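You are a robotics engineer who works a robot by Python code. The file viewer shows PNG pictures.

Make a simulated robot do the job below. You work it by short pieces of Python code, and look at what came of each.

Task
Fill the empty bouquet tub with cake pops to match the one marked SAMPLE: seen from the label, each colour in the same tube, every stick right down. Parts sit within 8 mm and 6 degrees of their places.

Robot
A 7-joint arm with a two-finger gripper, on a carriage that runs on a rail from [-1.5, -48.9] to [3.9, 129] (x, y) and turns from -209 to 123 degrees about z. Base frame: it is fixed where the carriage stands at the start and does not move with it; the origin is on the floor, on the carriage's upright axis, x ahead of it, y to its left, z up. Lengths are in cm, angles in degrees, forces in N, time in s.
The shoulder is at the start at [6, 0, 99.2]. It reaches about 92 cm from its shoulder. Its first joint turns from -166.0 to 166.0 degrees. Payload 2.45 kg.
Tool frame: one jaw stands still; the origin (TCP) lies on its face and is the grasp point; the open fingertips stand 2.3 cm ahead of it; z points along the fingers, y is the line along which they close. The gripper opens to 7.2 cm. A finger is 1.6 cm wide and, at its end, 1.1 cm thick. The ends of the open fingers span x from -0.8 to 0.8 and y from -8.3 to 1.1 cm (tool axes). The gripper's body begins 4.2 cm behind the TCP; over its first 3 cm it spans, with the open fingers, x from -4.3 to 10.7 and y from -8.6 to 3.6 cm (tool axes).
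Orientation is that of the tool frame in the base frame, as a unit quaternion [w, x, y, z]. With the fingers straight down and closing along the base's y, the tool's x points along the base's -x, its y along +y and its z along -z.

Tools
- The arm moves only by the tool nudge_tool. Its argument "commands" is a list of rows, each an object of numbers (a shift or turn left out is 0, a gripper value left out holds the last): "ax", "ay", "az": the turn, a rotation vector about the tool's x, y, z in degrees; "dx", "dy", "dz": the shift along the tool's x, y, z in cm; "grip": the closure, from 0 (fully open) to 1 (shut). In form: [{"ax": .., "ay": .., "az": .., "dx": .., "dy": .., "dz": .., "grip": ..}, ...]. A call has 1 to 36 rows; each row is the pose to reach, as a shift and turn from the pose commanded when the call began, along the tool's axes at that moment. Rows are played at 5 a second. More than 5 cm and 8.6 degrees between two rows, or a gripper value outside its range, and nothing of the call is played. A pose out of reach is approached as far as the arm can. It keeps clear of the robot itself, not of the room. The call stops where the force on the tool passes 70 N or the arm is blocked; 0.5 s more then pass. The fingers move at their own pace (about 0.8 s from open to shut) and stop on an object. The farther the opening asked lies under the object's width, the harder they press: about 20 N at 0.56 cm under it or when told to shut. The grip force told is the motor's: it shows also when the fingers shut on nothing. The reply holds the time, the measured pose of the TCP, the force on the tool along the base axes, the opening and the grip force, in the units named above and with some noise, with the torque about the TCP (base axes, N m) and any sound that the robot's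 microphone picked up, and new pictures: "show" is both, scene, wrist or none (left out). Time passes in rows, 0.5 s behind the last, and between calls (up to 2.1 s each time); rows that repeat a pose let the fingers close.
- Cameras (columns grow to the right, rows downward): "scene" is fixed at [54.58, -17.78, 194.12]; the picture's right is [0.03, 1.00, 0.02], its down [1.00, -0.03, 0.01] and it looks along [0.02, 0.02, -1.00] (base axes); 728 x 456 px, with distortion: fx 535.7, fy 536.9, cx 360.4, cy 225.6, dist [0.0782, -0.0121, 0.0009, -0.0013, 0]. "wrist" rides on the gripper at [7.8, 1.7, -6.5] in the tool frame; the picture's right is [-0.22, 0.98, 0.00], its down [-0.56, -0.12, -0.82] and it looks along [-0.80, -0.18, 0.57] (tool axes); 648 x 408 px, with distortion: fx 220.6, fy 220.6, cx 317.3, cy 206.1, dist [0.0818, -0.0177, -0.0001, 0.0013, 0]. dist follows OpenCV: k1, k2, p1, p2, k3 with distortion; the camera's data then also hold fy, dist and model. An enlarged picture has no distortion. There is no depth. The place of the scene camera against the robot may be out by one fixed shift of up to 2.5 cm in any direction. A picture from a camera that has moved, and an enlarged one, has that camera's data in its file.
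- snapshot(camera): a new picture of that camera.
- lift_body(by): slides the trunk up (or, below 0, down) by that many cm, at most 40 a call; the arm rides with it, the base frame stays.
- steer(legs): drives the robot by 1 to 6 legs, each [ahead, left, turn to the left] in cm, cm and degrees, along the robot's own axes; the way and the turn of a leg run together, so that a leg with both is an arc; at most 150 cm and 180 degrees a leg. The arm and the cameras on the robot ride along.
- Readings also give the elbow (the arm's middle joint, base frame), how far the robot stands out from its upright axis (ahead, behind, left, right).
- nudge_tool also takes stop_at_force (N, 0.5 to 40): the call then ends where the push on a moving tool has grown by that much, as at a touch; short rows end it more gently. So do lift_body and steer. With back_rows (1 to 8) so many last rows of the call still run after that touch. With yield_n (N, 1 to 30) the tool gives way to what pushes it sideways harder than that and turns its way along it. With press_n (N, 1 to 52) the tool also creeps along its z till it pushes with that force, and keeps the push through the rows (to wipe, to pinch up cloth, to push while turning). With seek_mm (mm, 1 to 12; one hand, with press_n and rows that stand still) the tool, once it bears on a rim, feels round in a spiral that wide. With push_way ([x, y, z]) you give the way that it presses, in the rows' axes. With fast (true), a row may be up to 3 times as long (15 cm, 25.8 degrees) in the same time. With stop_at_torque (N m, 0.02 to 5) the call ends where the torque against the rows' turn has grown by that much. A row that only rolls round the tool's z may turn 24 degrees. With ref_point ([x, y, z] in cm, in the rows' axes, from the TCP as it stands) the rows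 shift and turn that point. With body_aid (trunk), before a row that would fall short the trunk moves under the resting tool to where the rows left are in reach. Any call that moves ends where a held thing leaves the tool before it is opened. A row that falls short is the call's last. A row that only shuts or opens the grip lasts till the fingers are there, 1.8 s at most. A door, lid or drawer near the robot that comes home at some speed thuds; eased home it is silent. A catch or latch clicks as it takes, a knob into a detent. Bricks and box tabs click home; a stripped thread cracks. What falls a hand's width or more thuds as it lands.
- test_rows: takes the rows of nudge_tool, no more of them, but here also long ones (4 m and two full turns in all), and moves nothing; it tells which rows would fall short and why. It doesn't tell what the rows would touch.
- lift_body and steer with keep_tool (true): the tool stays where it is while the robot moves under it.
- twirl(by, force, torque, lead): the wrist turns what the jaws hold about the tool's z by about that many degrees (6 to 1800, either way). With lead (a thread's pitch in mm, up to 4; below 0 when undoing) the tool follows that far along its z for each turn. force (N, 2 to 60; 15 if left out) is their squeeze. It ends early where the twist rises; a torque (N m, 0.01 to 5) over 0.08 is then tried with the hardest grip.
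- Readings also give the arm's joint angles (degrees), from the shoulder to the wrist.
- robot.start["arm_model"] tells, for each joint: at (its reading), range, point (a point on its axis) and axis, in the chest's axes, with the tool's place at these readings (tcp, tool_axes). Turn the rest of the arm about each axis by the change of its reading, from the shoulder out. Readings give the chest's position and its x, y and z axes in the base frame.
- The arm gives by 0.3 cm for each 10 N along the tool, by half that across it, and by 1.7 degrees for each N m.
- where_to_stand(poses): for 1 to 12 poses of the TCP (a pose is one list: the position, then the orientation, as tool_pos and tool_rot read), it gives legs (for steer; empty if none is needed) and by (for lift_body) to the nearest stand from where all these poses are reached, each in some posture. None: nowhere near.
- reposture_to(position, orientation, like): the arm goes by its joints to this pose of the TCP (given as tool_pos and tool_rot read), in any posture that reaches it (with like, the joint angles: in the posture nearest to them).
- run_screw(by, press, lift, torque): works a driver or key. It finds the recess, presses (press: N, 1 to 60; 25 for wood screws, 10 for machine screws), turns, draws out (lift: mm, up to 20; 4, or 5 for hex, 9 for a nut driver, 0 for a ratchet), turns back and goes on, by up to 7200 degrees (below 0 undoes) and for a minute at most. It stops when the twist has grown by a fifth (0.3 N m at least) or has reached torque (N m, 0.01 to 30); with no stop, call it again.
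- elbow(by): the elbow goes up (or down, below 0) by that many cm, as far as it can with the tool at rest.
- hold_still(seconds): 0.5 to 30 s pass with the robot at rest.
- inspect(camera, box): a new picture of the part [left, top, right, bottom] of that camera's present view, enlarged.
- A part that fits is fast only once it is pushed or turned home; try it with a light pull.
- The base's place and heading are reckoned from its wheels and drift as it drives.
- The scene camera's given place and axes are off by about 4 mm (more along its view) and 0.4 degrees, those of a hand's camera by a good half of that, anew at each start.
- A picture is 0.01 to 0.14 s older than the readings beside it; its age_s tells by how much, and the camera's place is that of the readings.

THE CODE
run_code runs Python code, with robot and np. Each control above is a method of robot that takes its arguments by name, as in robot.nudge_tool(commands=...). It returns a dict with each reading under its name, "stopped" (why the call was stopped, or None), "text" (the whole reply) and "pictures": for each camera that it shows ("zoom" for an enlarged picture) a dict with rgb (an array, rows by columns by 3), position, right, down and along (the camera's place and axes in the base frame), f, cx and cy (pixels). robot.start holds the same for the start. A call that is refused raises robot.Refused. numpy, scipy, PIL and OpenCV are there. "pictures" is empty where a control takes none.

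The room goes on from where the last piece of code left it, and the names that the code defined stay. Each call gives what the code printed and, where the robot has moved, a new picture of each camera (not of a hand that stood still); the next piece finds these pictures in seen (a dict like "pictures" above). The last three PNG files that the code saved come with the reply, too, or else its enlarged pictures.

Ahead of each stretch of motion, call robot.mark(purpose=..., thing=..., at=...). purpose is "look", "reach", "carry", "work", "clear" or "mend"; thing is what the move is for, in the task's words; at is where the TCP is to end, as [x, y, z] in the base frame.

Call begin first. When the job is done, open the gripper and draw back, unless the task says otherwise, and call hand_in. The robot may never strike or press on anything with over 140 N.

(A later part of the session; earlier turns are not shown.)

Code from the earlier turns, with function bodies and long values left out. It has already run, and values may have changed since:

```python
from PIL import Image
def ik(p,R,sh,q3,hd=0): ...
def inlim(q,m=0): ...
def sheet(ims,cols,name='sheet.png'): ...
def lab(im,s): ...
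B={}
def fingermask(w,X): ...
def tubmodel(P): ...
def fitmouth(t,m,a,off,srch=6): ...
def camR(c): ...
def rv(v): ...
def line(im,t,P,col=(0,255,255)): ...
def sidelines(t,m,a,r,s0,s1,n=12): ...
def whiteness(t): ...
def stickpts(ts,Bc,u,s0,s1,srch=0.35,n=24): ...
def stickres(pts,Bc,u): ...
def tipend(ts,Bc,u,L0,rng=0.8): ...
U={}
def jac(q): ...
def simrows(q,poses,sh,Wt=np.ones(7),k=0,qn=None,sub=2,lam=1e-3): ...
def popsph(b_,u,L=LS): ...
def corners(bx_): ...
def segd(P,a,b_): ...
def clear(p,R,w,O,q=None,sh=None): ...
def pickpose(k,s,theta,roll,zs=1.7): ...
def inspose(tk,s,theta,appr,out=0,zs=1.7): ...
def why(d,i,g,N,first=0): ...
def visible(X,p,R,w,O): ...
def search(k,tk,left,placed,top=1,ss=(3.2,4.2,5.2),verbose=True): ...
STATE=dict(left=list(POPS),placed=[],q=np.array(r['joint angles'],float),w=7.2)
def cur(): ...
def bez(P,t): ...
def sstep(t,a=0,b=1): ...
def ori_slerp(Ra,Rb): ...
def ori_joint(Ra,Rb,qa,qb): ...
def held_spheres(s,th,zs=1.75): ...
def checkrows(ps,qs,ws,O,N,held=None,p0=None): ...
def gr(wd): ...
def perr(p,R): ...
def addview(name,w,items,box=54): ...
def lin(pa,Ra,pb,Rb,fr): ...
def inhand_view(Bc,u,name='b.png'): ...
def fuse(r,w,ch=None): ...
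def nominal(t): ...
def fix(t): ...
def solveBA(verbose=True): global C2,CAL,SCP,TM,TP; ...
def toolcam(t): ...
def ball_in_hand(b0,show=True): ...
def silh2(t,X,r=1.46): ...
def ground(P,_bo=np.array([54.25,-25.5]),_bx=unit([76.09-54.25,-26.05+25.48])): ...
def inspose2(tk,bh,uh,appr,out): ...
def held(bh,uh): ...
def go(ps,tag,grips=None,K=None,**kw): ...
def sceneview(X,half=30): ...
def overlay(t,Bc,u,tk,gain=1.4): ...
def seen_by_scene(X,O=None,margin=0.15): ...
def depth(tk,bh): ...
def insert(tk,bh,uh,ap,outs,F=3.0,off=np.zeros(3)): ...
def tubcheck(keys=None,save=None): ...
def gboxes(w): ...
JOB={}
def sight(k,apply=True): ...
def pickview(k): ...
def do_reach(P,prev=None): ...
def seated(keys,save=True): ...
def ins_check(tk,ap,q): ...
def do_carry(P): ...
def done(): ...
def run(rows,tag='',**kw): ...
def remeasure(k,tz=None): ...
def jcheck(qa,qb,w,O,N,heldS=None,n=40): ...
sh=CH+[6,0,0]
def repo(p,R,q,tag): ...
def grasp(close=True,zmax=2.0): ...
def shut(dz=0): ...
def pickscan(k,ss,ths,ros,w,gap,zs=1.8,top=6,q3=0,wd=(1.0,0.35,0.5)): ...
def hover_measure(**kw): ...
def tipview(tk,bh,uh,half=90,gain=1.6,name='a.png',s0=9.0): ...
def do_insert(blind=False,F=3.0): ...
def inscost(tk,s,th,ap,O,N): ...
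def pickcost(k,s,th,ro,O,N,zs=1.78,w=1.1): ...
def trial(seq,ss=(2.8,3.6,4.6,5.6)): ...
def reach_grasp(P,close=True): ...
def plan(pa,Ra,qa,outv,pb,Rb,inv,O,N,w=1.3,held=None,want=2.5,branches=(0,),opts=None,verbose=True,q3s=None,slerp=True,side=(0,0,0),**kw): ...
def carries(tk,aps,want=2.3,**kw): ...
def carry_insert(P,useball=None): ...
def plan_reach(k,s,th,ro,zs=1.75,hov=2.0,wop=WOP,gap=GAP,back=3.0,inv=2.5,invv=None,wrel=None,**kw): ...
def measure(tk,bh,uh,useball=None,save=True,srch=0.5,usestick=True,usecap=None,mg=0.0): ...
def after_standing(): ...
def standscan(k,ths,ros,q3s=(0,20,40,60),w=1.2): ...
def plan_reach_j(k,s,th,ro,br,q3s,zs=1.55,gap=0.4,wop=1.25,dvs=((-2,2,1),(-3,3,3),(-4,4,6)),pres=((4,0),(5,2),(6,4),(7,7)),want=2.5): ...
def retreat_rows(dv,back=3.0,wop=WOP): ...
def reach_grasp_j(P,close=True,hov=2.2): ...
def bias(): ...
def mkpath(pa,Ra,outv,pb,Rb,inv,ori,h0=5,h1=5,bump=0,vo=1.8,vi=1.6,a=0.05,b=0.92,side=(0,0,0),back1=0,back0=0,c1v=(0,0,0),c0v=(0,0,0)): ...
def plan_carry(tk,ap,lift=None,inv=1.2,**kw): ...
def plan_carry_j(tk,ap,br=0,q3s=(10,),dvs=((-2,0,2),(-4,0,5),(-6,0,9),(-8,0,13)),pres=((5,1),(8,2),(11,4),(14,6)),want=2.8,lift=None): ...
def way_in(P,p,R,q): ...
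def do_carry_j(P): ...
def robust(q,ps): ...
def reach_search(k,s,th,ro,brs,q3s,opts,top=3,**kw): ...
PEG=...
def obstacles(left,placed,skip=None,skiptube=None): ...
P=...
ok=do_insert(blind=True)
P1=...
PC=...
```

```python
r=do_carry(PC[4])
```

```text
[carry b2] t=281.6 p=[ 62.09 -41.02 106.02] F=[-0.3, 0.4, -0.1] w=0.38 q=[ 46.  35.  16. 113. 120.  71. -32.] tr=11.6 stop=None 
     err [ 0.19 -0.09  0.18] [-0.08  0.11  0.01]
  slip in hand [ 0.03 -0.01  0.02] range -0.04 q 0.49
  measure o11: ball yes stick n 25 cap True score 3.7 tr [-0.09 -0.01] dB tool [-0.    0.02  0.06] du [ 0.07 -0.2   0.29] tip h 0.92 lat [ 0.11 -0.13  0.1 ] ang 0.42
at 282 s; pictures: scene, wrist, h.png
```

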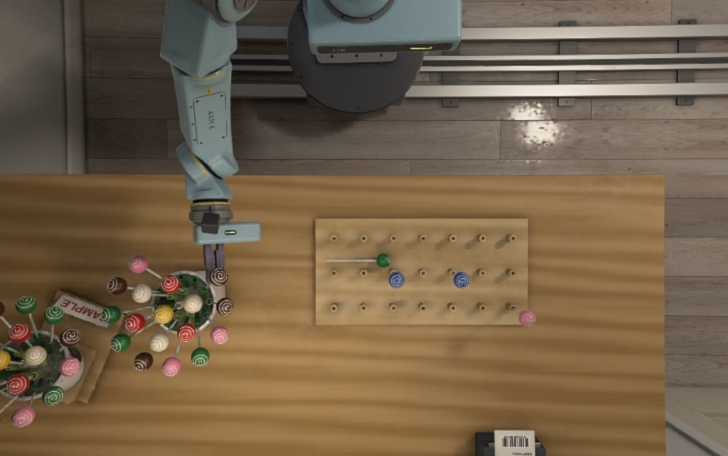

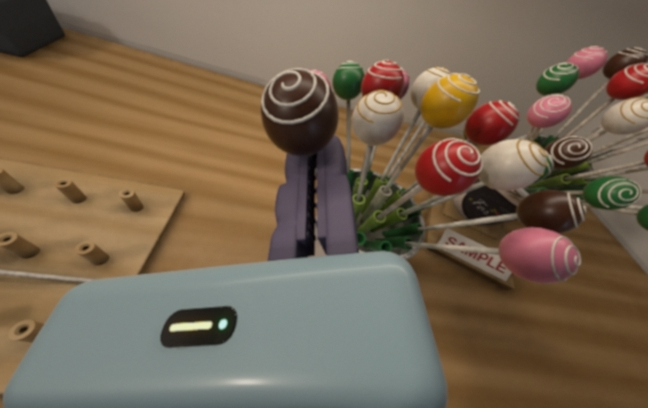

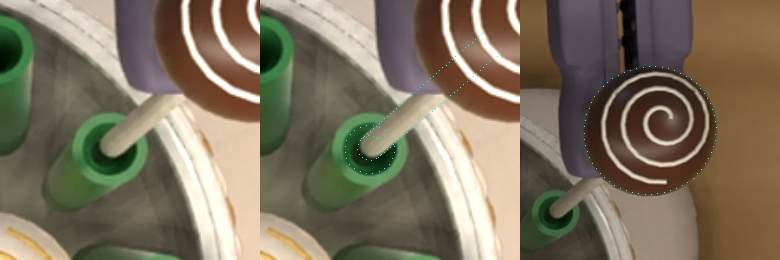

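```python
ok=do_insert(blind=False);print(ok)
if ok:
    done();O,N=obstacles(STATE['left'],STATE['placed'],'ps')
    for th,s_ in ((50,3.9),(55,3.6),(60,3.4),(66,3.2)):
        for az in (22,28,34,40):
            p,R=pickpose('ps',s_,th,az,1.55);txt=''
            for q3 in (0,20):
                sol=ik(p,R,sh,q3);txt+=f' | {q3}: {sol[0][3:].round()}' if sol else ''
            d,i,g=clear(p+R[:,1]*.3,R,1.2,O,sol[0],sh);print(th,az,why(d,i,g,N),txt)
    O2,N2=obstacles(STATE['left'],STATE['placed'],None,'o10')
    for th,s_ in ((50,3.9),(55,3.6),(60,3.4)): print(th,[(ap,)+(lambda c:(c[2],round(float(c[3]),1),c[4][4:].round()) if c else ())(inscost('o10',s_,th,ap,O2,N2)) for ap in (-10,5,20)])
Image.new('RGB',(8,8)).save('a.png')
```

```text
[insert o11] t=285.4 p=[ 62.99 -42.73 102.11] F=[0.0, 0.2, 1.1] w=0.38 q=[ 47.  41.  16. 110. 118.  74. -36.] tr=11.5 stop=stopped in row 17: the force on the tool changed by as much as was ask 
     err [-0.14  0.2   0.43] [ 0.15 -0.18 -0.15]
     ball 8.37 over mouth, lat [-0.01 -0.02  0.01], axial force 1.0, side [ 0.28 -0.24  0.2 ] torque [-0.03, -0.05, 0.01]
  tub shift [0.   0.01] turn 0.00 n 1 spread [0. 0.]
  slip in hand [ 0.04 -0.01  0.02]
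True
50 22 flange-bl2 2.8  | 0: [ 85. 143.   1.  39.] | 20: [  85. -100.   12.  -95.]
50 28 flange-bl2 1.7  | 0: [84. 90.  7. 83.] | 20: [  84.  -92.    6. -104.]
50 34 flange-bl2 0.9  | 0: [83. 82. 14. 83.] | 20: [ 83.  13.   2. 147.]
50 40 box-bl2 0.4  | 0: [82. 76. 20. 81.] | 20: [ 82.  48.   9. 105.]
55 22 flange-bl2 2.7  | 0: [ 88. 177.   9.   0.] | 20: [  88. -137.   15.  -60.]
55 28 flange-bl2 1.5  | 0: [ 87. 138.  12.  33.] | 20: [  87. -158.   10.  -41.]
55 34 flange-bl2 0.4  | 0: [ 86. 114.  17.  50.] | 20: [ 86. 153.   7.   5.]
55 40 flange-bl2 -0.3  | 0: [85. 99. 22. 57.] | 20: [ 85. 103.  10.  48.]
60 22 flange-bl2 2.7  | 0: [ 90. 175.  18.  -3.] | 20: [  90. -158.   22.  -42.]
60 28 flange-bl2 1.5  | 0: [ 90. 151.  20.  15.] | 20: [  90. -177.   18.  -26.]
60 34 flange-bl2 0.2  | 0: [ 89. 131.  23.  30.] | 20: [ 89. 157.  16.  -3.]
60 40 flange-bl2 -1.1  | 0: [ 88. 114.  27.  39.] | 20: [ 88. 127.  16.  21.]
66 22 flange-bl2 2.7  | 0: [ 93. 173.  29.  -6.] | 20: [  93. -172.   31.  -34.]
66 28 flange-bl2 1.5  | 0: [ 93. 156.  30.   5.] | 20: [ 93. 173.  28. -22.]
66 34 flange-bl2 0.2  | 0: [ 92. 140.  32.  16.] | 20: [ 92. 155.  26.  -8.]
66 40 flange-bl2 -1.2  | 0: [ 90. 125.  35.  24.] | 20: [ 90. 136.  26.   7.]
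50 [(-10, 'mov-@o11 1.3', 1.8, array([137.,  55.,  -7.])), (5, 'mov-@o11 1.6', 1.9, array([114.,  56.,  -1.])), (20, 'mov-@o11 1.8', 1.8, array([92., 59.,  4.]))]
55 [(-10, 'mov-@o11 1.4', 1.9, array([135.,  63., -12.])), (5, 'mov-@o11 1.6', 1.9, array([114.,  64.,  -6.])), (20, 'mov-@o11 1.8', 1.9, array([92., 66., -1.]))]
60 [(-10, 'mov-@o11 1.5', 1.9, array([133.,  72., -16.])), (5, 'mov-@o11 1.6', 1.9, array([112.,  72., -11.])), (20, 'mov-@o11 1.8', 1.9, array([92., 74., -6.]))]
at 285 s; pictures: scene, wrist, a.png
```

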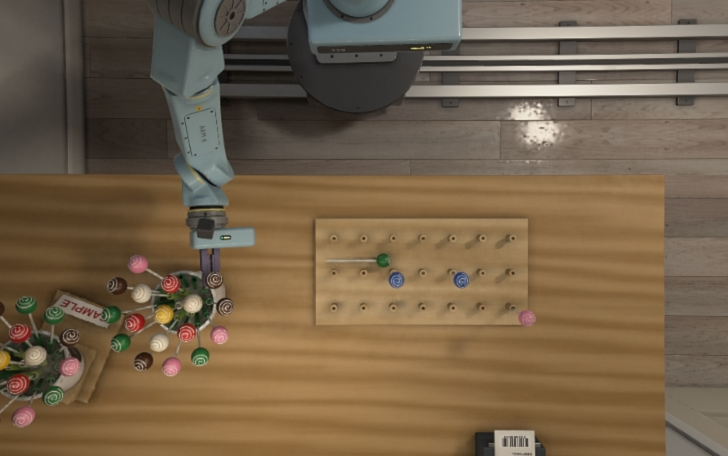

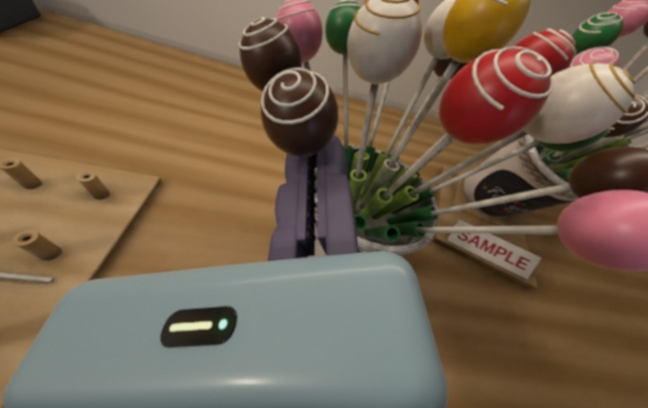

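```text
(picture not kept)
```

```python
PP={}
for th,s_,az in ((52,3.8,26),(56,3.6,27),(60,3.4,28)):
    P=reach_search('ps',s_,th,az,(0,),(-15,5),[(4,6,8,(-6,0,0),dict(back0=3)),(5,9,14,(-6,4,0),dict(back0=4))],top=1,zs=1.55,wop=1.25,wrel=1.25,gap=0.38,hov=2.2,inv=2.5,want=2.5);PP[th]=P
    print(simrows(P['qs'][-1],[(JOB['pg'],JOB['Rg'])]+[(JOB['pg']+[0,0,z],JOB['Rg']) for z in (2,4.5,8)],sh).round())
```

```text
joint0/-15 (5, 9, 14, (-6, 4, 0), {'back0': 4}) rows 21 free 2.2 slab-bl2 min 0.38 mov-@o11 lim 21 dq 11 q4min 90 q [-19.  44.   3.  90. 140.   6.  33.] spread 2
[(0.4, 'mov-@o11'), (0.7, 'mov-@o11'), (2.9, 'fix-@o11'), (4.4, 'fix-@o11'), (5.5, 'fix-@o11'), (7.6, 'fix-@o11'), (10.8, 'fix-@o11'), (13.9, 'slab-@o11'), (15.3, 'mov-bl1'), (12.8, 'mov-bl1'), (10.3, 'fix-bl1'), (8.5, 'fix-bl1'), (8.1, 'fix-bl1'), (6.0, 'fix-bl2'), (3.1, 'fix-bl2'), (3.0, 'fix-bl2'), (2.9, 'slab-bl2'), (2.2, 'slab-bl2'), (0.9, 'fix-ps'), (0.8, 'fix-ps'), (0.8, 'fix-ps')]
[[-20.  47.   3.  86. 140.   5.  34.]
 [-18.  45.   7.  85. 140.   1.  34.]
 [-15.  44.  11.  84. 140.  -3.  35.]
 [-11.  42.  18.  82. 141.  -9.  34.]]
   joint0/-15 (5, 9, 14, (-6, 4, 0), {'back0': 4}) rows 20 free 1.8 slab-bl2 min 0.38 mov-@o11 lim 3 dq 11 q4min 92 q [-17.  44.   6.  92. 161.  12.   7.] spread 3
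[(0.4, 'mov-@o11'), (0.8, 'mov-@o11'), (3.1, 'fix-@o11'), (4.8, 'fix-@o11'), (6.5, 'fix-@o11'), (9.4, 'fix-@o11'), (13.0, 'fix-@o11'), (15.9, 'slab-@o11'), (13.3, 'mov-bl1'), (10.9, 'fix-bl1'), (8.7, 'fix-bl1'), (7.9, 'fix-bl1'), (6.5, 'mov-bl2'), (3.2, 'fix-bl2'), (2.6, 'fix-bl2'), (2.6, 'slab-bl2'), (1.7, 'slab-bl2'), (1.0, 'fix-ps'), (0.8, 'fix-ps'), (0.8, 'fix-ps')]
[[-18.  47.   6.  88. 161.  11.   7.]
 [-17.  45.   7.  87. 161.   8.   8.]
 [-16.  43.   9.  87. 162.   5.   9.]
 [-14.  41.  11.  85. 163.  -0.  10.]]
   joint0/-15 (5, 9, 14, (-6, 4, 0), {'back0': 4}) rows 20 free 1.3 slab-bl2 min 0.38 mov-@o11 lim -3 dq 10 q4min 94 q [-13.  44.  12.  94. 167.  19.  -6.] spread 3
[(0.4, 'mov-@o11'), (0.7, 'mov-@o11'), (3.0, 'fix-@o11'), (5.0, 'fix-@o11'), (7.0, 'fix-@o11'), (9.9, 'fix-@o11'), (13.5, 'fix-@o11'), (15.7, 'mov-bl1'), (12.8, 'mov-bl1'), (10.6, 'fix-bl1'), (8.4, 'fix-bl1'), (7.7, 'fix-bl1'), (6.1, 'mov-bl2'), (2.8, 'fix-bl2'), (2.4, 'fix-bl2'), (2.1, 'slab-bl2'), (1.3, 'slab-bl2'), (1.1, 'fix-ps'), (0.8, 'fix-ps'), (0.8, 'fix-ps')]
[[-14.  47.  11.  90. 168.  18.  -6.]
 [-14.  45.  12.  90. 169.  15.  -5.]
 [-13.  43.  12.  89. 169.  12.  -4.]
 [-13.  41.  13.  87. 171.   7.  -3.]]
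at 285 s; pictures: none, as the robot has not moved
```

```python
P1=reach_search('ps',3.9,52,25,(0,),(-15,),[(5,9,14,(-6,4,0),dict(back0=4,c1v=(0,4,3))),(5,10,14,(-6,2,0),dict(back0=4,c1v=(0,6,5)))],top=2,zs=1.5,wop=1.25,wrel=1.25,gap=0.38,hov=2.2,invv=(-1.7,-.4,2.0),want=3.0)
print(simrows(P1['qs'][-1],[(JOB['pg'],JOB['Rg'])]+[(JOB['pg']+[0,0,z],JOB['Rg']) for z in (2,4.5,8)],sh).round())
assert P1['cl']>2.5 and P1['lm']>10
if reach_grasp(P1):
    after_standing();bias();PC=carries('o10',(5,18),branches=(0,),q3s=(-10,15),want=2.8,opts=[(8,1.2,10,(-2,0,0),dict(back1=12,b=.88,c0v=(-6,0,6))),(11,1.5,12,(-2,0,0),dict(back1=16,b=.88,c0v=(-8,0,8))),(14,1.5,14,(-4,0,0),dict(back1=18,b=.85,c0v=(-8,0,8)))])
```

```text
joint0/-15 (5, 10, 14, (-6, 2, 0), {'back0': 4, 'c1v': (0, 6, 5)}) rows 21 free 3.0 fix-ps min 0.38 mov-@o11 lim 18 dq 12 q4min 90 q [-21.  44.   1.  90. 144.   6.  31.] spread 3
   joint0/-15 (5, 9, 14, (-6, 4, 0), {'back0': 4, 'c1v': (0, 4, 3)}) rows 21 free 2.9 fix-ps min 0.38 mov-@o11 lim 13 dq 11 q4min 90 q [-20.  44.   3.  90. 150.   6.  25.] spread 3
[(0.4, 'mov-@o11'), (0.8, 'mov-@o11'), (3.0, 'fix-@o11'), (4.8, 'fix-@o11'), (6.8, 'fix-@o11'), (10.0, 'fix-@o11'), (13.8, 'fix-@o11'), (16.5, 'mov-bl1'), (14.5, 'mov-bl1'), (13.1, 'fix-bl1'), (12.1, 'fix-bl1'), (12.3, 'fix-bl1'), (10.9, 'fix-bl2'), (9.1, 'fix-bl2'), (8.2, 'fix-bl2'), (7.9, 'fixb-bl2'), (4.4, 'fix-ps'), (1.8, 'fix-ps'), (0.6, 'fix-ps'), (0.8, 'fix-ps'), (0.9, 'fix-ps')]
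[[-21.  47.   1.  86. 144.   5.  32.]
 [-19.  45.   5.  85. 144.   2.  32.]
 [-17.  43.   9.  84. 144.  -3.  33.]
 [-13.  41.  15.  82. 145.  -9.  32.]]
[reach ps] t=290.6 p=[71.14 12.05 94.72] F=[0.5, -0.3, 0.1] w=1.28 q=[-21.  44.   0.  90. 143.   7.  31.] tr=11.5 stop=None 
     err [-0.19  0.01 -0.31] [-0.33 -0.13  0.42]
  sight ps: expected [ 3.29 -0.51  1.26] off [0.11 0.11 0.08] size-range -0.24 q 0.54
  seated o11: off [-0.17  0.24 -0.08] |0.30| scale 0.989 q 0.64
  tub shift [-0.01  0.01] turn 0.00 n 1 spread [0. 0.]
[down ps] t=292.0 p=[72.95 12.88 93.62] F=[0.0, 0.7, -1.5] w=1.28 q=[-20.  47.   2.  85. 143.   4.  32.] tr=11.5 stop=None 
     err [ 0.12  0.03 -0.04] [-0.27  0.3  -0.03]
  sight ps: expected [ 3.05 -0.51 -0.95] off [-0.07  0.06 -0.04] size-range -0.18 q 0.50
  stick crosses the fingers at [ 0.   -0.46  1.37] dir [ 0.79  0.   -0.62]
[close ps] t=292.7 p=[72.8  13.12 93.7 ] F=[-0.2, 0.8, -0.6] w=0.39 q=[-20.  47.   2.  86. 143.   5.  32.] tr=11.5 stop=None 
     err [ 0.02 -0.09  0.02] [ 0.37  0.21 -0.01]
  in hand: expected [ 2.99 -0.13 -0.97] seen [ 3.09 -0.07 -1.15] q 0.51 -> [ 2.96 -0.12 -0.99] theta 51.9
  head moved [-0.01 -0.14  0.  ] q 0.37 in tool [ 2.95 -0.08 -1.03]
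   joint0/15 (8, 1.2, 10, (-2, 0, 0), {'back1': 12, 'b': 0.88, 'c0v': (-6, 0, 6)}) rows 21 free 3.1 pop-@o11 min 0.83 pop-ground lim 20 dq 7 q4min 83 q [ 22.  32. -22. 112. 111.  69.   2.]
    ap 5 in 1.3 mov-@o11, out 1.4 mov-@o11, lim 33 vis 1.6
   slerp (8, 1.2, 10, (-2, 0, 0), {'back1': 12, 'b': 0.88, 'c0v': (-6, 0, 6)}) rows 21 free 3.2 pop-@o11 min 0.83 pop-ground lim 20 dq 7 q4min 83 q [ 38.  32.  -5. 107.  95.  64.   2.]
    ap 18 in 1.4 mov-@o11, out 1.7 mov-@o11, lim 40 vis 1.6
at 293 s; pictures: scene, wrist, b.png, a.png
```

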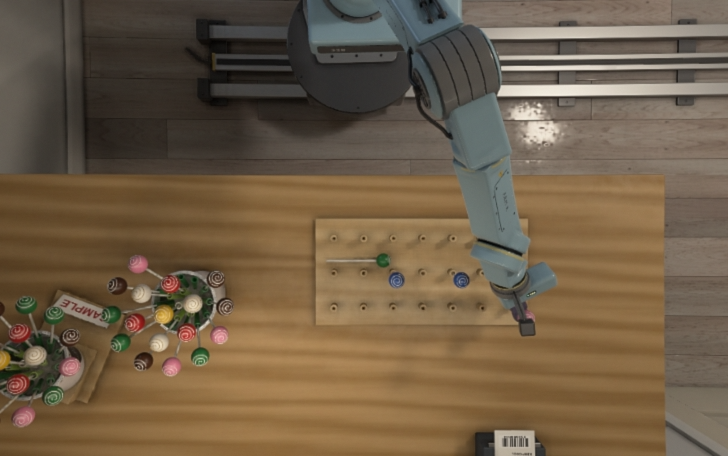

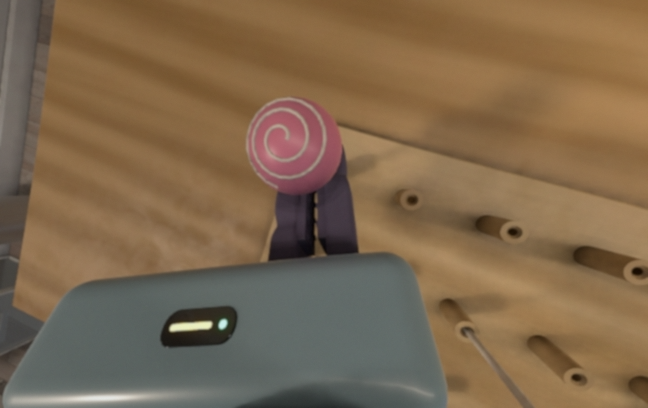

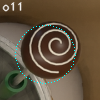

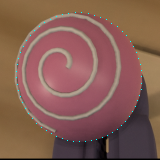

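```python
P=PC[18];print([(round(float(x[0]),1),x[1]) for x in P['cs']]);rb=robust(STATE['q'],P['ps']);print(rb.round())
assert all(inlim(x,8) for x in rb)
r=do_carry(P)
```

```text
[(0.8, 'pop-ground'), (2.2, 'pop-ground'), (4.2, 'flange-bl2'), (5.9, 'box-bl2'), (7.5, 'box-bl2'), (6.4, 'pop-bl2'), (3.9, 'pop-bl2'), (4.0, 'pop-bl2'), (6.8, 'pop-bl2'), (6.1, 'pop-bl1'), (6.9, 'pop-bl1'), (9.4, 'pop-bl1'), (12.9, 'pop-bl1'), (14.6, 'pop-@o11'), (10.6, 'pop-@o11'), (6.9, 'pop-@o11'), (4.2, 'pop-@o11'), (3.6, 'pop-@o11'), (2.4, 'pop-tub'), (1.3, 'pop-tub'), (1.0, 'pop-tube')]
[[ 23.  34. -25. 107.  95.  75.   3.]
 [ 77.  42.  53. 107. 101.  29.  -5.]
 [ 37.  32.  -6. 107.  95.  64.   2.]]
[carry ps] t=297.2 p=[ 59.45 -45.24 105.34] F=[-0.3, 0.4, -0.6] w=0.34 q=[ 35.  32.  -9. 106.  95.  66.   2.] tr=11.5 stop=None 
     err [ 0.03 -0.24 -0.04] [-0.2  -0.1   0.01]
  slip in hand [-0.01 -0.01 -0.01] range 0.00 q 0.52
  measure o10: ball yes stick n 24 cap True score 4.5 tr [-0.    0.05] dB tool [-0.    0.06  0.  ] du [-0.1  -0.1  -0.12] tip h 0.83 lat [ 0.04 -0.21  0.08] ang 0.29
at 297 s; pictures: scene, wrist, h.png
```

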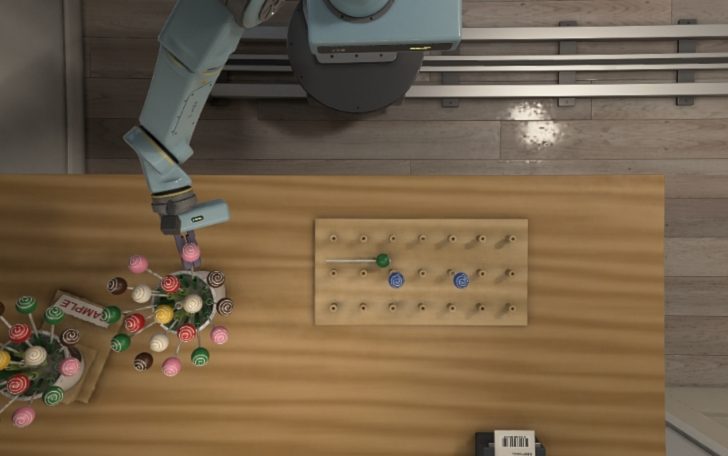

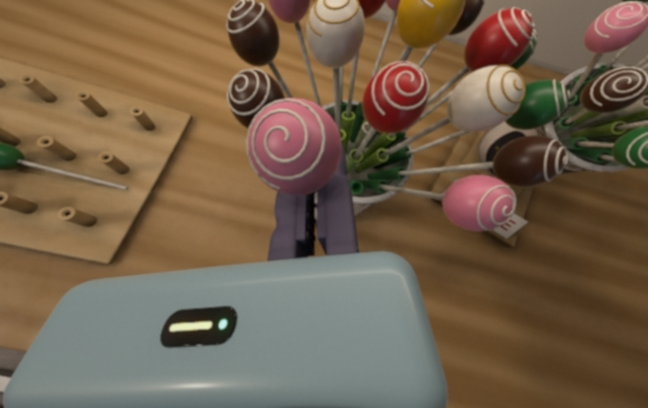

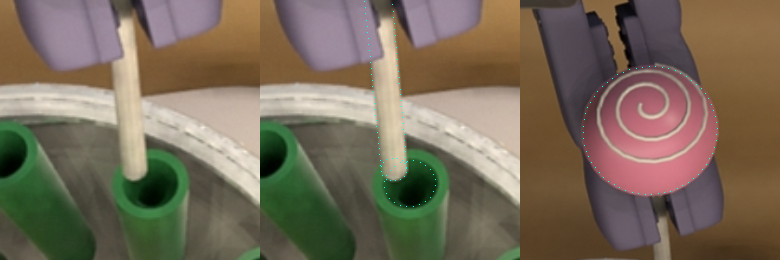

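```python
ok=do_insert(blind=False)
print(ok)
```

```text
[insert o10] t=300.7 p=[ 61.31 -45.89 101.69] F=[0.3, -1.0, 1.1] w=0.39 q=[ 35.  37.  -8. 104.  97.  67.  -1.] tr=11.5 stop=stopped in row 15: the force on the tool changed by as much as was ask 
     err [-0.2   0.16  0.47] [0.07 0.06 0.13]
     ball 8.41 over mouth, lat [0.04 0.03 0.01], axial force 0.6, side [ 0.56 -1.14  0.59] torque [-0.03, -0.05, -0.02]
  tub: no mouth visible
  slip in hand [-0.01 -0.03 -0.02]
True
at 301 s; pictures: scene, wrist, 663_zoom.png, 664_zoom.png
```

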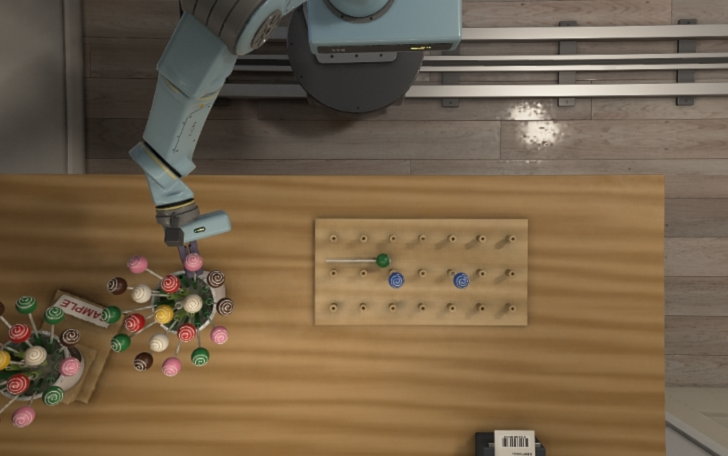

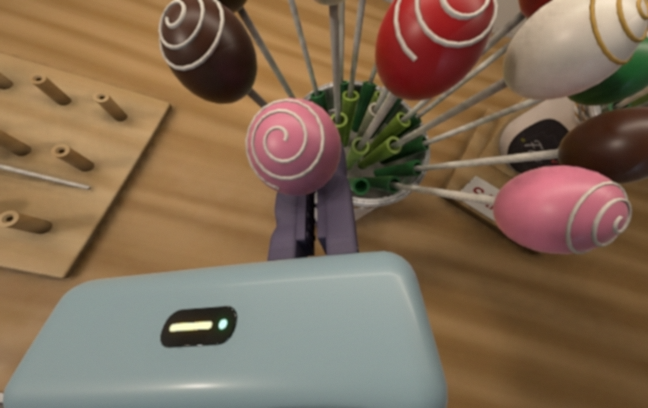

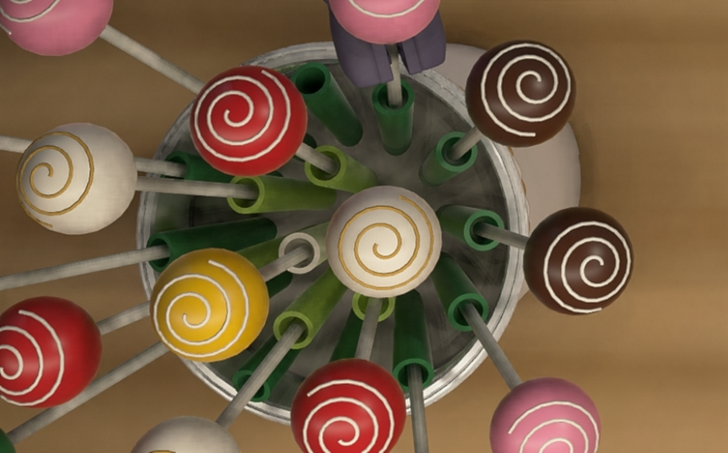

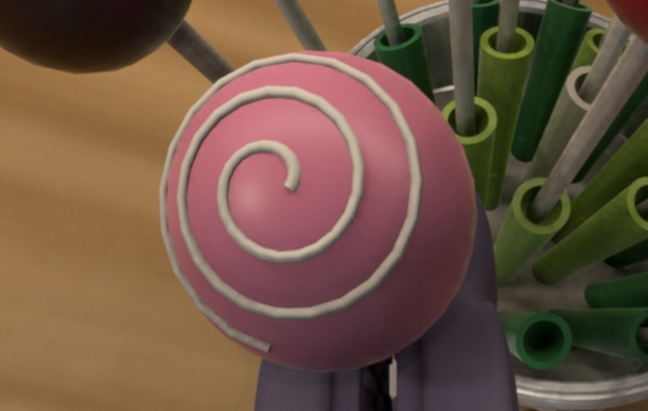

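```python
done()
print(STATE)
import inspect as _ins
names=[n for n,v in globals().items() if callable(v) and getattr(v,'__module__',None) in (None,'__main__','builtins') and hasattr(v,'__code__')]
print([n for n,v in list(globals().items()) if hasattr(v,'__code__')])
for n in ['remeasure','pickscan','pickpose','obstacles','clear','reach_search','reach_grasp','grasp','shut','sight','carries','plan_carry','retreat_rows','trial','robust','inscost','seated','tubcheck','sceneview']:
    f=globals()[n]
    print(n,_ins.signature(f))
print(PEG)
print(B['g3'],U['g3'],B['bl1'],U['bl1'])
```

```text
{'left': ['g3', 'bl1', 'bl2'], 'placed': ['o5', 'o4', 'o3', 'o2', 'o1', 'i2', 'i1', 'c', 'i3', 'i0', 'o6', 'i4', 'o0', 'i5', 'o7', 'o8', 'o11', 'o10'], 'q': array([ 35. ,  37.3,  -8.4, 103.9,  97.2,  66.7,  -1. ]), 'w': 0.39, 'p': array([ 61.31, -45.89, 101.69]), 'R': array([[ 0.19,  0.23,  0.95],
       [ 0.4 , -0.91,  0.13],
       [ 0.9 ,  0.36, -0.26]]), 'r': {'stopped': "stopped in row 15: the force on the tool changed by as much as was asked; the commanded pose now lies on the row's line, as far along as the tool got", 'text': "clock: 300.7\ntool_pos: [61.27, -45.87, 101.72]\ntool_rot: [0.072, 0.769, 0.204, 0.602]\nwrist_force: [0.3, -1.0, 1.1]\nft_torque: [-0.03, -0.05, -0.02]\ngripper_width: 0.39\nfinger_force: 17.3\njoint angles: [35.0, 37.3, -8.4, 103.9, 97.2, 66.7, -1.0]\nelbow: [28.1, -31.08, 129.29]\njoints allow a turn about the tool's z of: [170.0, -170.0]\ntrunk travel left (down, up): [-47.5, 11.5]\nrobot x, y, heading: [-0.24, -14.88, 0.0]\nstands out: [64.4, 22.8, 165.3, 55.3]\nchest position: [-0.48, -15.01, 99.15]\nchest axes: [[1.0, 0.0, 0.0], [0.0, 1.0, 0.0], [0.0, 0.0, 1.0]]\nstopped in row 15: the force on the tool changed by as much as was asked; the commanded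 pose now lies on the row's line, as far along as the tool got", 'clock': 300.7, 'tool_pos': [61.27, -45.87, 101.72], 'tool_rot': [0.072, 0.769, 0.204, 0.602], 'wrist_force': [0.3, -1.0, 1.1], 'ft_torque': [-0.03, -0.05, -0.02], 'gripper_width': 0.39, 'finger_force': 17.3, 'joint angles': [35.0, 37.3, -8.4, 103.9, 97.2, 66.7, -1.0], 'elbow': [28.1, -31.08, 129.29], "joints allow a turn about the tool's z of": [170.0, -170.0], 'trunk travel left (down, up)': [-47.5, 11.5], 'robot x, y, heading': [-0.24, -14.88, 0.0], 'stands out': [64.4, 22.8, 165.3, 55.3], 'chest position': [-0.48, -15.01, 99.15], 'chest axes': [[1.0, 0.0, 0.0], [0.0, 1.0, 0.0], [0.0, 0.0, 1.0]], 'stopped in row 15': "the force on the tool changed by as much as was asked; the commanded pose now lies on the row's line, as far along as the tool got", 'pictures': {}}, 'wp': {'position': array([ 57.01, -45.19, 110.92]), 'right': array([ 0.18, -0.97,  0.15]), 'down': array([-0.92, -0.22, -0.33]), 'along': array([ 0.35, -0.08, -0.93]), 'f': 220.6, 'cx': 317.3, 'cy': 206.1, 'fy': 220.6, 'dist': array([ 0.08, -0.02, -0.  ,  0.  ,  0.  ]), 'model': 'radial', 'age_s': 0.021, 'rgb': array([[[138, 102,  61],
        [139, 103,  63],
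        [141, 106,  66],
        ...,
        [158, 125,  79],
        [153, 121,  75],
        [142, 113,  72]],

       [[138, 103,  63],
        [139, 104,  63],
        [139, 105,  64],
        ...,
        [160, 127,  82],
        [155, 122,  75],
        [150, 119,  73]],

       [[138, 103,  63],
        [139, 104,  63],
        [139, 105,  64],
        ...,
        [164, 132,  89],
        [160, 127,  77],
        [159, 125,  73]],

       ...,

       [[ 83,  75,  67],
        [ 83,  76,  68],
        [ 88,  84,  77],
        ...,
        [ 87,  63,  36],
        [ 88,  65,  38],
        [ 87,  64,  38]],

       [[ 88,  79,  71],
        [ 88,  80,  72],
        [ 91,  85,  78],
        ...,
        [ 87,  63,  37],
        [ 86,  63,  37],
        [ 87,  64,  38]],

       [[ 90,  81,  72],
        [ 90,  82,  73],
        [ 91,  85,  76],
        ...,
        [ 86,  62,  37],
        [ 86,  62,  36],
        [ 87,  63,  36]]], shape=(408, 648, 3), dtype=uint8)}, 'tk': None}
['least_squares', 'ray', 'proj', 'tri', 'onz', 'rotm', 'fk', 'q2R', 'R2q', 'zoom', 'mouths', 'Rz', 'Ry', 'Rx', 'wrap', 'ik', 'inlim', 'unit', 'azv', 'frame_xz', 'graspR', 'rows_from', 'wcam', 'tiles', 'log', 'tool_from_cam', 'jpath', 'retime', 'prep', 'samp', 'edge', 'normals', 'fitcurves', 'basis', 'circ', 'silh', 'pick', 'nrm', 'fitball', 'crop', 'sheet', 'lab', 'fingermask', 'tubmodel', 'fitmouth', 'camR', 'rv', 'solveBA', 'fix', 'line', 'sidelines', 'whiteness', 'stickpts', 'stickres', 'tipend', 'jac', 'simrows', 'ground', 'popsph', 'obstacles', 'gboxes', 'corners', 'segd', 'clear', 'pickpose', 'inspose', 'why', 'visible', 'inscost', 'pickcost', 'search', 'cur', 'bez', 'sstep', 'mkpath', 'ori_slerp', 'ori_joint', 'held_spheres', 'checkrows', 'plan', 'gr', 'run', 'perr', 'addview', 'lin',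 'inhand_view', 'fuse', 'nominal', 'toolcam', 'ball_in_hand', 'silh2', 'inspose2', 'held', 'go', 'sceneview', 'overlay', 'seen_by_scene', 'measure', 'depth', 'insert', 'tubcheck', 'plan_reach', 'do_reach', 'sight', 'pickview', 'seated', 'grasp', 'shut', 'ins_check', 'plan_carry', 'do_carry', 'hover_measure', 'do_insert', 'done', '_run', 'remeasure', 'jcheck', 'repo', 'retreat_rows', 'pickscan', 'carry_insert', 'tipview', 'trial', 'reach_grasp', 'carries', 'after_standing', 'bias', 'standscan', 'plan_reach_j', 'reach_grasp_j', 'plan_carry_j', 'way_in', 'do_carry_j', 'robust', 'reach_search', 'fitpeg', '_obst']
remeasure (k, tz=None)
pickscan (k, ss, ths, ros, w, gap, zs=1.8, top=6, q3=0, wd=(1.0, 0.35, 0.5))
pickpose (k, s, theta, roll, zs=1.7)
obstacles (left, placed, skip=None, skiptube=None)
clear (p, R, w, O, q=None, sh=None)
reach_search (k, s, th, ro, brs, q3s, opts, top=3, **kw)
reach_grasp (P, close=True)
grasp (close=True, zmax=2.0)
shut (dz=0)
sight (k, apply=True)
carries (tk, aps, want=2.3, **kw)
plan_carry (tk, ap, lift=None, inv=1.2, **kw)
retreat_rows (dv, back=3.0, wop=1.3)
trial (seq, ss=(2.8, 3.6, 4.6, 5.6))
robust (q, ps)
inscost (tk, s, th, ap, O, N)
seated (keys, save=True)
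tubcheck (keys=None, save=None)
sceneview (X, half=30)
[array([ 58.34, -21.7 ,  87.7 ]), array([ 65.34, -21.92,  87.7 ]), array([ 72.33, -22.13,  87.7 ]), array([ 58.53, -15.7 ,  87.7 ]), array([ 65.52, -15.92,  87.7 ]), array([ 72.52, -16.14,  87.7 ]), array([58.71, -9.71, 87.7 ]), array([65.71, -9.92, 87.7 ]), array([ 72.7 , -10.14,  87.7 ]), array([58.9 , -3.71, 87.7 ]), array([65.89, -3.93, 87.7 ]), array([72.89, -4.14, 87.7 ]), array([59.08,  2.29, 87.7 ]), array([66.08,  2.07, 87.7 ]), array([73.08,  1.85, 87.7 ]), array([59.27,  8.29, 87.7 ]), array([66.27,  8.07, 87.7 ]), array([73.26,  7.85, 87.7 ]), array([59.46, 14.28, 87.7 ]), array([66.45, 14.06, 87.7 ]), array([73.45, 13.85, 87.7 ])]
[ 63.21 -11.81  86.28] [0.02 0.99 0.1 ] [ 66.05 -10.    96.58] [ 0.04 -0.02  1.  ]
at 301 s; pictures: none, as the robot has not moved
```

```python
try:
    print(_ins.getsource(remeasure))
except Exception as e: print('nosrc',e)
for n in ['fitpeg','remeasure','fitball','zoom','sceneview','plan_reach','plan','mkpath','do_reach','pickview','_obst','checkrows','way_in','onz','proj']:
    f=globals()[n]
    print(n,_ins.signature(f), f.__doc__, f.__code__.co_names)
Bn,u=remeasure('g3')
print(Bn,u)
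```

```text
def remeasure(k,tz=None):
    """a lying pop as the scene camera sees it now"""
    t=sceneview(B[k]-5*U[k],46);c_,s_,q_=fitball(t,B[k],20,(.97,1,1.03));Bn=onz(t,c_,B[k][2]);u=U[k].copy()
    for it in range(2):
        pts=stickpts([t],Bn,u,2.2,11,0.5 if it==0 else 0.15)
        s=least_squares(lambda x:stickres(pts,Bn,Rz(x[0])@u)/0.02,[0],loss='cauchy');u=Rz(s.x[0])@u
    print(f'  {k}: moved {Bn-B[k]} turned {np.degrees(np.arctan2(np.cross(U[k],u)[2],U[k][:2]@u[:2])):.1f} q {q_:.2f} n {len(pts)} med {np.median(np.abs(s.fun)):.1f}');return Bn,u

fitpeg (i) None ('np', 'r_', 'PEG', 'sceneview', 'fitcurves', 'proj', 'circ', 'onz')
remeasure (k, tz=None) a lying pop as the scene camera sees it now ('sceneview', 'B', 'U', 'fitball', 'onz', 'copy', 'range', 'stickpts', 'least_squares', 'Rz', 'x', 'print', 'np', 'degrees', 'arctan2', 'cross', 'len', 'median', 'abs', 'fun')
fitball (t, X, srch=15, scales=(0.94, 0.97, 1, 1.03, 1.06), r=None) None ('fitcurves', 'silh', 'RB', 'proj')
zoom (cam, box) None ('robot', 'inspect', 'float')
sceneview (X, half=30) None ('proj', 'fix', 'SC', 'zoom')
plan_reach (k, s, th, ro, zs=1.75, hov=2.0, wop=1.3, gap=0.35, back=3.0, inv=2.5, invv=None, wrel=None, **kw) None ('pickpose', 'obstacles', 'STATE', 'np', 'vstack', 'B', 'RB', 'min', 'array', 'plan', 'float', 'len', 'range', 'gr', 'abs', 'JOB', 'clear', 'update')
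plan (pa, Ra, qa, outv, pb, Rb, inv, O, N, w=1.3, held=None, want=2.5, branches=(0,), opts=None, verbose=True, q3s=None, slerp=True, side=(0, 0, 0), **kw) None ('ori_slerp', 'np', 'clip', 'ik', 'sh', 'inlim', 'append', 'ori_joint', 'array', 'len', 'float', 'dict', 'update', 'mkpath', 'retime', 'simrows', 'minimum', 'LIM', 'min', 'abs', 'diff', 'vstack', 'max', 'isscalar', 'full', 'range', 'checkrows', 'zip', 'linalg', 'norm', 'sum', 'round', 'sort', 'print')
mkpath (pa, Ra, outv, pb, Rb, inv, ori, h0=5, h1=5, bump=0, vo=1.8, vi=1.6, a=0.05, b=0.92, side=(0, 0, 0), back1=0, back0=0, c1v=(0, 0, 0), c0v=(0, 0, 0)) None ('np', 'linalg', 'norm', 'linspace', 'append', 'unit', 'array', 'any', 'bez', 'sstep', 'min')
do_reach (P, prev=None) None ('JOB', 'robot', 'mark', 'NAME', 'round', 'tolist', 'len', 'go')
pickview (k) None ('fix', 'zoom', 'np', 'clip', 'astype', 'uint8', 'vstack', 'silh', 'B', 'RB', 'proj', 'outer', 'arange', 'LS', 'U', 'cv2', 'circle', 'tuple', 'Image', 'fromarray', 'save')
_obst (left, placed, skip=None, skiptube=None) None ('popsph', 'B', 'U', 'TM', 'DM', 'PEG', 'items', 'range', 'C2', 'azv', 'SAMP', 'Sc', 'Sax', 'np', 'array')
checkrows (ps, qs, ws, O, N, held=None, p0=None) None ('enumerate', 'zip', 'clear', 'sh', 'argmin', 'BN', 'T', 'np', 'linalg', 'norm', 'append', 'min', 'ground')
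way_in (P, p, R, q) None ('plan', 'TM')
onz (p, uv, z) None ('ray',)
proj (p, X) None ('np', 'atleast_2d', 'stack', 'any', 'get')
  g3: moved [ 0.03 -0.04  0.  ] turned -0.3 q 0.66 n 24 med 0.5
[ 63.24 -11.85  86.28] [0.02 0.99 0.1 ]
at 301 s; pictures: 666_zoom.png
```

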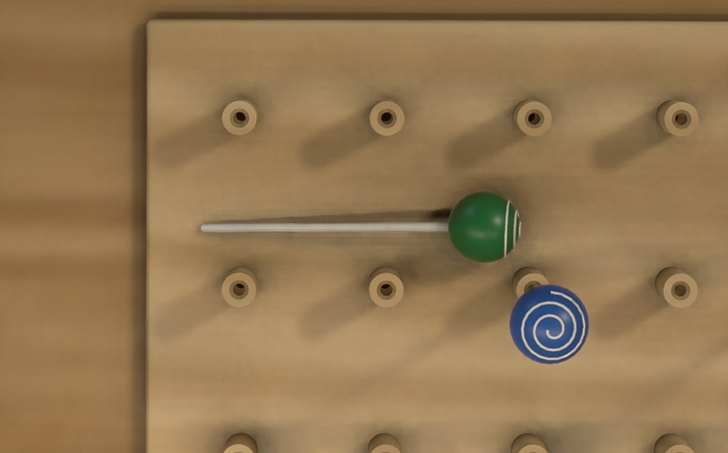

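```python
B['g3'],U['g3']=Bn,u
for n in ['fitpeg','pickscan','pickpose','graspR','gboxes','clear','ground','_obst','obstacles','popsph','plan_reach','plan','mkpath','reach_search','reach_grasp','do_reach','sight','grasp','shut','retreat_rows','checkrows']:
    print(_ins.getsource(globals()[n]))
```

```text
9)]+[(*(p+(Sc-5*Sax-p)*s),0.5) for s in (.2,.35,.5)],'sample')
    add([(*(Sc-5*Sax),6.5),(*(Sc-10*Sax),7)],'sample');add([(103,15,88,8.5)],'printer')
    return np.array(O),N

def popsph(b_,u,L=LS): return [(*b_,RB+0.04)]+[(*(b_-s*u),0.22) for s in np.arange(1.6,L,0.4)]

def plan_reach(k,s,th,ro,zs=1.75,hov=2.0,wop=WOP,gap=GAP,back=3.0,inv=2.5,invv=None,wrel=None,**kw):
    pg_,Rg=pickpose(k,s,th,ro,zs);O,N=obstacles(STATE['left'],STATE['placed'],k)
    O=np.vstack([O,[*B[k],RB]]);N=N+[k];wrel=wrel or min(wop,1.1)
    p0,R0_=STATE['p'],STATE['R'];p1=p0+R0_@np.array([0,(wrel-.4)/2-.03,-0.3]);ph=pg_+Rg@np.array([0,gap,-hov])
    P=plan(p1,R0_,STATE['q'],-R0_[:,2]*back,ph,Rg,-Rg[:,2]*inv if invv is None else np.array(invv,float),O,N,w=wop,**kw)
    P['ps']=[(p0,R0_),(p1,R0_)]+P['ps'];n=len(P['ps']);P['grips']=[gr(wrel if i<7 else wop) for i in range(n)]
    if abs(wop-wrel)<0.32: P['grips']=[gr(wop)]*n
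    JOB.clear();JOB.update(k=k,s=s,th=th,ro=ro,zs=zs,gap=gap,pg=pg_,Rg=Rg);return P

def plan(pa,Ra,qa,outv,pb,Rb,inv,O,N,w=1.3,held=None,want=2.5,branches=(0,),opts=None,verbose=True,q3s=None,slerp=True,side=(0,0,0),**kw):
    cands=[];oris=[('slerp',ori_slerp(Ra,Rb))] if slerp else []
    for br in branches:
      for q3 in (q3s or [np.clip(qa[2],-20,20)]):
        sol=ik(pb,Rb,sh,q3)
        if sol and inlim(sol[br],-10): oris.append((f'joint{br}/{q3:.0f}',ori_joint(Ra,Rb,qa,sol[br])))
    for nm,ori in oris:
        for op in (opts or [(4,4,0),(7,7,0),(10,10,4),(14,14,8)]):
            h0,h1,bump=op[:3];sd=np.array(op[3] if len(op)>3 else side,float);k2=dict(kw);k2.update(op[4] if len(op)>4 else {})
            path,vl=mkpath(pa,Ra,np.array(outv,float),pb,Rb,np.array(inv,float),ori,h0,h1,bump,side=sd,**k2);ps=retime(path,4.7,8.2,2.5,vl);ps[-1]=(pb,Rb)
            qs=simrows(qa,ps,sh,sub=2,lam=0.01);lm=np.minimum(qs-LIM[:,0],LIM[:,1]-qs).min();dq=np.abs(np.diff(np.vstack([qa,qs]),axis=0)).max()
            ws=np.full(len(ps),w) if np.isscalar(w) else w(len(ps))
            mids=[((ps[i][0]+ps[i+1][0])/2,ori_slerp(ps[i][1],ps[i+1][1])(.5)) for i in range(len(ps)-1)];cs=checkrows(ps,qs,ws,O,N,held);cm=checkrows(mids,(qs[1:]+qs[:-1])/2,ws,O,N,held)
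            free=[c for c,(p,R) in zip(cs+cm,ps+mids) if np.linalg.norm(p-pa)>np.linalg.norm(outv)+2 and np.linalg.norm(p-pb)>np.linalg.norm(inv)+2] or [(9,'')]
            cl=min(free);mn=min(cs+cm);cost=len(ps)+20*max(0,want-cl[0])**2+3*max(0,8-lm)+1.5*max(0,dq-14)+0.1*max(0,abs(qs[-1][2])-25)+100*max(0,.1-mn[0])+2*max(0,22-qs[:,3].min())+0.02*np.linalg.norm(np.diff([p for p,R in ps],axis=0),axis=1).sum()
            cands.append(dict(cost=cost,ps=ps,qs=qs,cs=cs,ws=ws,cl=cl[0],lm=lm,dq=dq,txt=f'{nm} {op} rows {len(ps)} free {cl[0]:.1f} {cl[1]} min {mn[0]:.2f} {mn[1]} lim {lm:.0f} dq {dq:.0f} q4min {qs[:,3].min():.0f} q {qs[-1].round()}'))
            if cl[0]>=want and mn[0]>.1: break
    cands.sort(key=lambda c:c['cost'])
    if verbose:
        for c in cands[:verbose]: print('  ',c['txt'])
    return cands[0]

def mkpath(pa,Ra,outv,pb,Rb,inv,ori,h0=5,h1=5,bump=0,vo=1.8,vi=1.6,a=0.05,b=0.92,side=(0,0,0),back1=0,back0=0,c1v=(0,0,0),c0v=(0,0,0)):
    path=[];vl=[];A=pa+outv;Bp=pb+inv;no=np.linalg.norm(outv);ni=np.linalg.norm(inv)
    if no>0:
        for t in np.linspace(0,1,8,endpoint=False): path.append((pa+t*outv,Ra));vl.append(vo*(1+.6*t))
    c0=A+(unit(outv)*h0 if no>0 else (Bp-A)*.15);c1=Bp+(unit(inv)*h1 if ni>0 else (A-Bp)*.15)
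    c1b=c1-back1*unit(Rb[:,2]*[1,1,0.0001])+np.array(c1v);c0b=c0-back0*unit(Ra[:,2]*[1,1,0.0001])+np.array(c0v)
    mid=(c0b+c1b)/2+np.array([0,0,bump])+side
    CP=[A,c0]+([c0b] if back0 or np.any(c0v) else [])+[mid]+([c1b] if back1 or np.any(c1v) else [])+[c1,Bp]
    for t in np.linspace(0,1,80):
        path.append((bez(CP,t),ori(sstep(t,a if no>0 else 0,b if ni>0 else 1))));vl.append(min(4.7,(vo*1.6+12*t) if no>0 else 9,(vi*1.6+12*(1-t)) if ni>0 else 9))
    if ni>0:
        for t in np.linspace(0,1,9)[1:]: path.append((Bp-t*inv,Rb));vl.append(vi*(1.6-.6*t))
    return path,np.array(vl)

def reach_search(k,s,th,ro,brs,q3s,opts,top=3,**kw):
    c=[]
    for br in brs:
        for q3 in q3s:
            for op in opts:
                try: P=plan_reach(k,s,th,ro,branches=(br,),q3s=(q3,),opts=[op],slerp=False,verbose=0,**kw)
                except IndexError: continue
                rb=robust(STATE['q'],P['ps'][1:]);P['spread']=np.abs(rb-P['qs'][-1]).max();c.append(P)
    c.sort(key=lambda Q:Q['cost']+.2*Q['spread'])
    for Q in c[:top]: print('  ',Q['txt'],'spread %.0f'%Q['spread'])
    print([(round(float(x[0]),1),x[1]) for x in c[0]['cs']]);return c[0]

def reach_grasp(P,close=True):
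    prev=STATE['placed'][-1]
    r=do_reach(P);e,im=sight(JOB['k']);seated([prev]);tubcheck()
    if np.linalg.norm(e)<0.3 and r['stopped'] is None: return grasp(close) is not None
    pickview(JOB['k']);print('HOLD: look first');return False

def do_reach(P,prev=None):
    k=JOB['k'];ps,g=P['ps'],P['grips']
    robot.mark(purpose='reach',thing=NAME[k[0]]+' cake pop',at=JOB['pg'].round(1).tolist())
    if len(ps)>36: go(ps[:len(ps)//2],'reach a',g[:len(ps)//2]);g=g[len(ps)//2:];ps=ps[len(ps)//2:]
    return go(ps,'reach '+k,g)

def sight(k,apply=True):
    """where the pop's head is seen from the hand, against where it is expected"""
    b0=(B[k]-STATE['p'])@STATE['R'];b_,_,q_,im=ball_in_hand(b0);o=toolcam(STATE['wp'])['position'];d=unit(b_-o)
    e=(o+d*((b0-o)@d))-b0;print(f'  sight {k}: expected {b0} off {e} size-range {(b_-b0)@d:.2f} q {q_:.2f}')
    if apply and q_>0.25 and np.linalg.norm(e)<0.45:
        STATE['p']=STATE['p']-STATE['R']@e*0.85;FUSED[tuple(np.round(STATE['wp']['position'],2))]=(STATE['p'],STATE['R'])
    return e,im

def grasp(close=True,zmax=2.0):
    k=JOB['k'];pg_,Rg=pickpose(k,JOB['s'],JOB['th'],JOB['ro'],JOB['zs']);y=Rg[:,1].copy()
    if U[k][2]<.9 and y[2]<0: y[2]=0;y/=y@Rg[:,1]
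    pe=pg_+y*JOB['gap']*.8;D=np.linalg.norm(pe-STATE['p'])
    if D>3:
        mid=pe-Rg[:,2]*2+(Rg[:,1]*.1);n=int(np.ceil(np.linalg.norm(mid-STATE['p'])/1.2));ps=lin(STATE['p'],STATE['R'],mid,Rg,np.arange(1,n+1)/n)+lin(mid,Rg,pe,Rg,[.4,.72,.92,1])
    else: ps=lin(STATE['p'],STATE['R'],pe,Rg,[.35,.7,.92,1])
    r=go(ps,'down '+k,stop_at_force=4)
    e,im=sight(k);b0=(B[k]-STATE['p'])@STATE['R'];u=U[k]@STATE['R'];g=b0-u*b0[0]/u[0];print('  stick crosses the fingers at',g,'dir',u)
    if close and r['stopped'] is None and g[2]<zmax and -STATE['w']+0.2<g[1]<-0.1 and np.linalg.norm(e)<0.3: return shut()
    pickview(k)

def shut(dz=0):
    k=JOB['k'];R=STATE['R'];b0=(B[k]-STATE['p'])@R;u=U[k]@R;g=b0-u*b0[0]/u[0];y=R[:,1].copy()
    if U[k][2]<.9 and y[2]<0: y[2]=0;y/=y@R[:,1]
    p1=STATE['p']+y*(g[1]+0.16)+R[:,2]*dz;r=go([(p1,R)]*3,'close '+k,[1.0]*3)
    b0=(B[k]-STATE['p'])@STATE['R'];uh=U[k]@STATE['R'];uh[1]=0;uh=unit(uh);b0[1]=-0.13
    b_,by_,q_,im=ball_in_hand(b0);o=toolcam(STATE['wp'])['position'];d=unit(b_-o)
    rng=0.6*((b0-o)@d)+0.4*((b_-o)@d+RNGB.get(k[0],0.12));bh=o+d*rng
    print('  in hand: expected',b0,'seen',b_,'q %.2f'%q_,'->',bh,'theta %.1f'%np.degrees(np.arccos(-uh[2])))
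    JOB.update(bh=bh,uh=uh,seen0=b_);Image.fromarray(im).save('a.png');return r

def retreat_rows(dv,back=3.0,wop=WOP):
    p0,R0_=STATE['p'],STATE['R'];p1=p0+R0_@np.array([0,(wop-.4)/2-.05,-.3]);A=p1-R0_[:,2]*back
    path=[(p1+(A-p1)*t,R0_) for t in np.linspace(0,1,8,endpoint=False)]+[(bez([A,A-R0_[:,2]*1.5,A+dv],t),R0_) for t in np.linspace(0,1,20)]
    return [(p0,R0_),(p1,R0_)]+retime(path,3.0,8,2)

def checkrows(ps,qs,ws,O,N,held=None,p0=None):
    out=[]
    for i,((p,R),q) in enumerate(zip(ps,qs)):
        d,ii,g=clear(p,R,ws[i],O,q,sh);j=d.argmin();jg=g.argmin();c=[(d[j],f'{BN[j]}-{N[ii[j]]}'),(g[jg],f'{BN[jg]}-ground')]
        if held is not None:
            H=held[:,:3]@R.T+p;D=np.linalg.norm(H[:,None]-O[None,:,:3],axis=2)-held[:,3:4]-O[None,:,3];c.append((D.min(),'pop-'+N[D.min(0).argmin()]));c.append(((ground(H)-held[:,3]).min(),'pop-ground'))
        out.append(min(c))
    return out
at 301 s; pictures: none, as the robot has not moved
```

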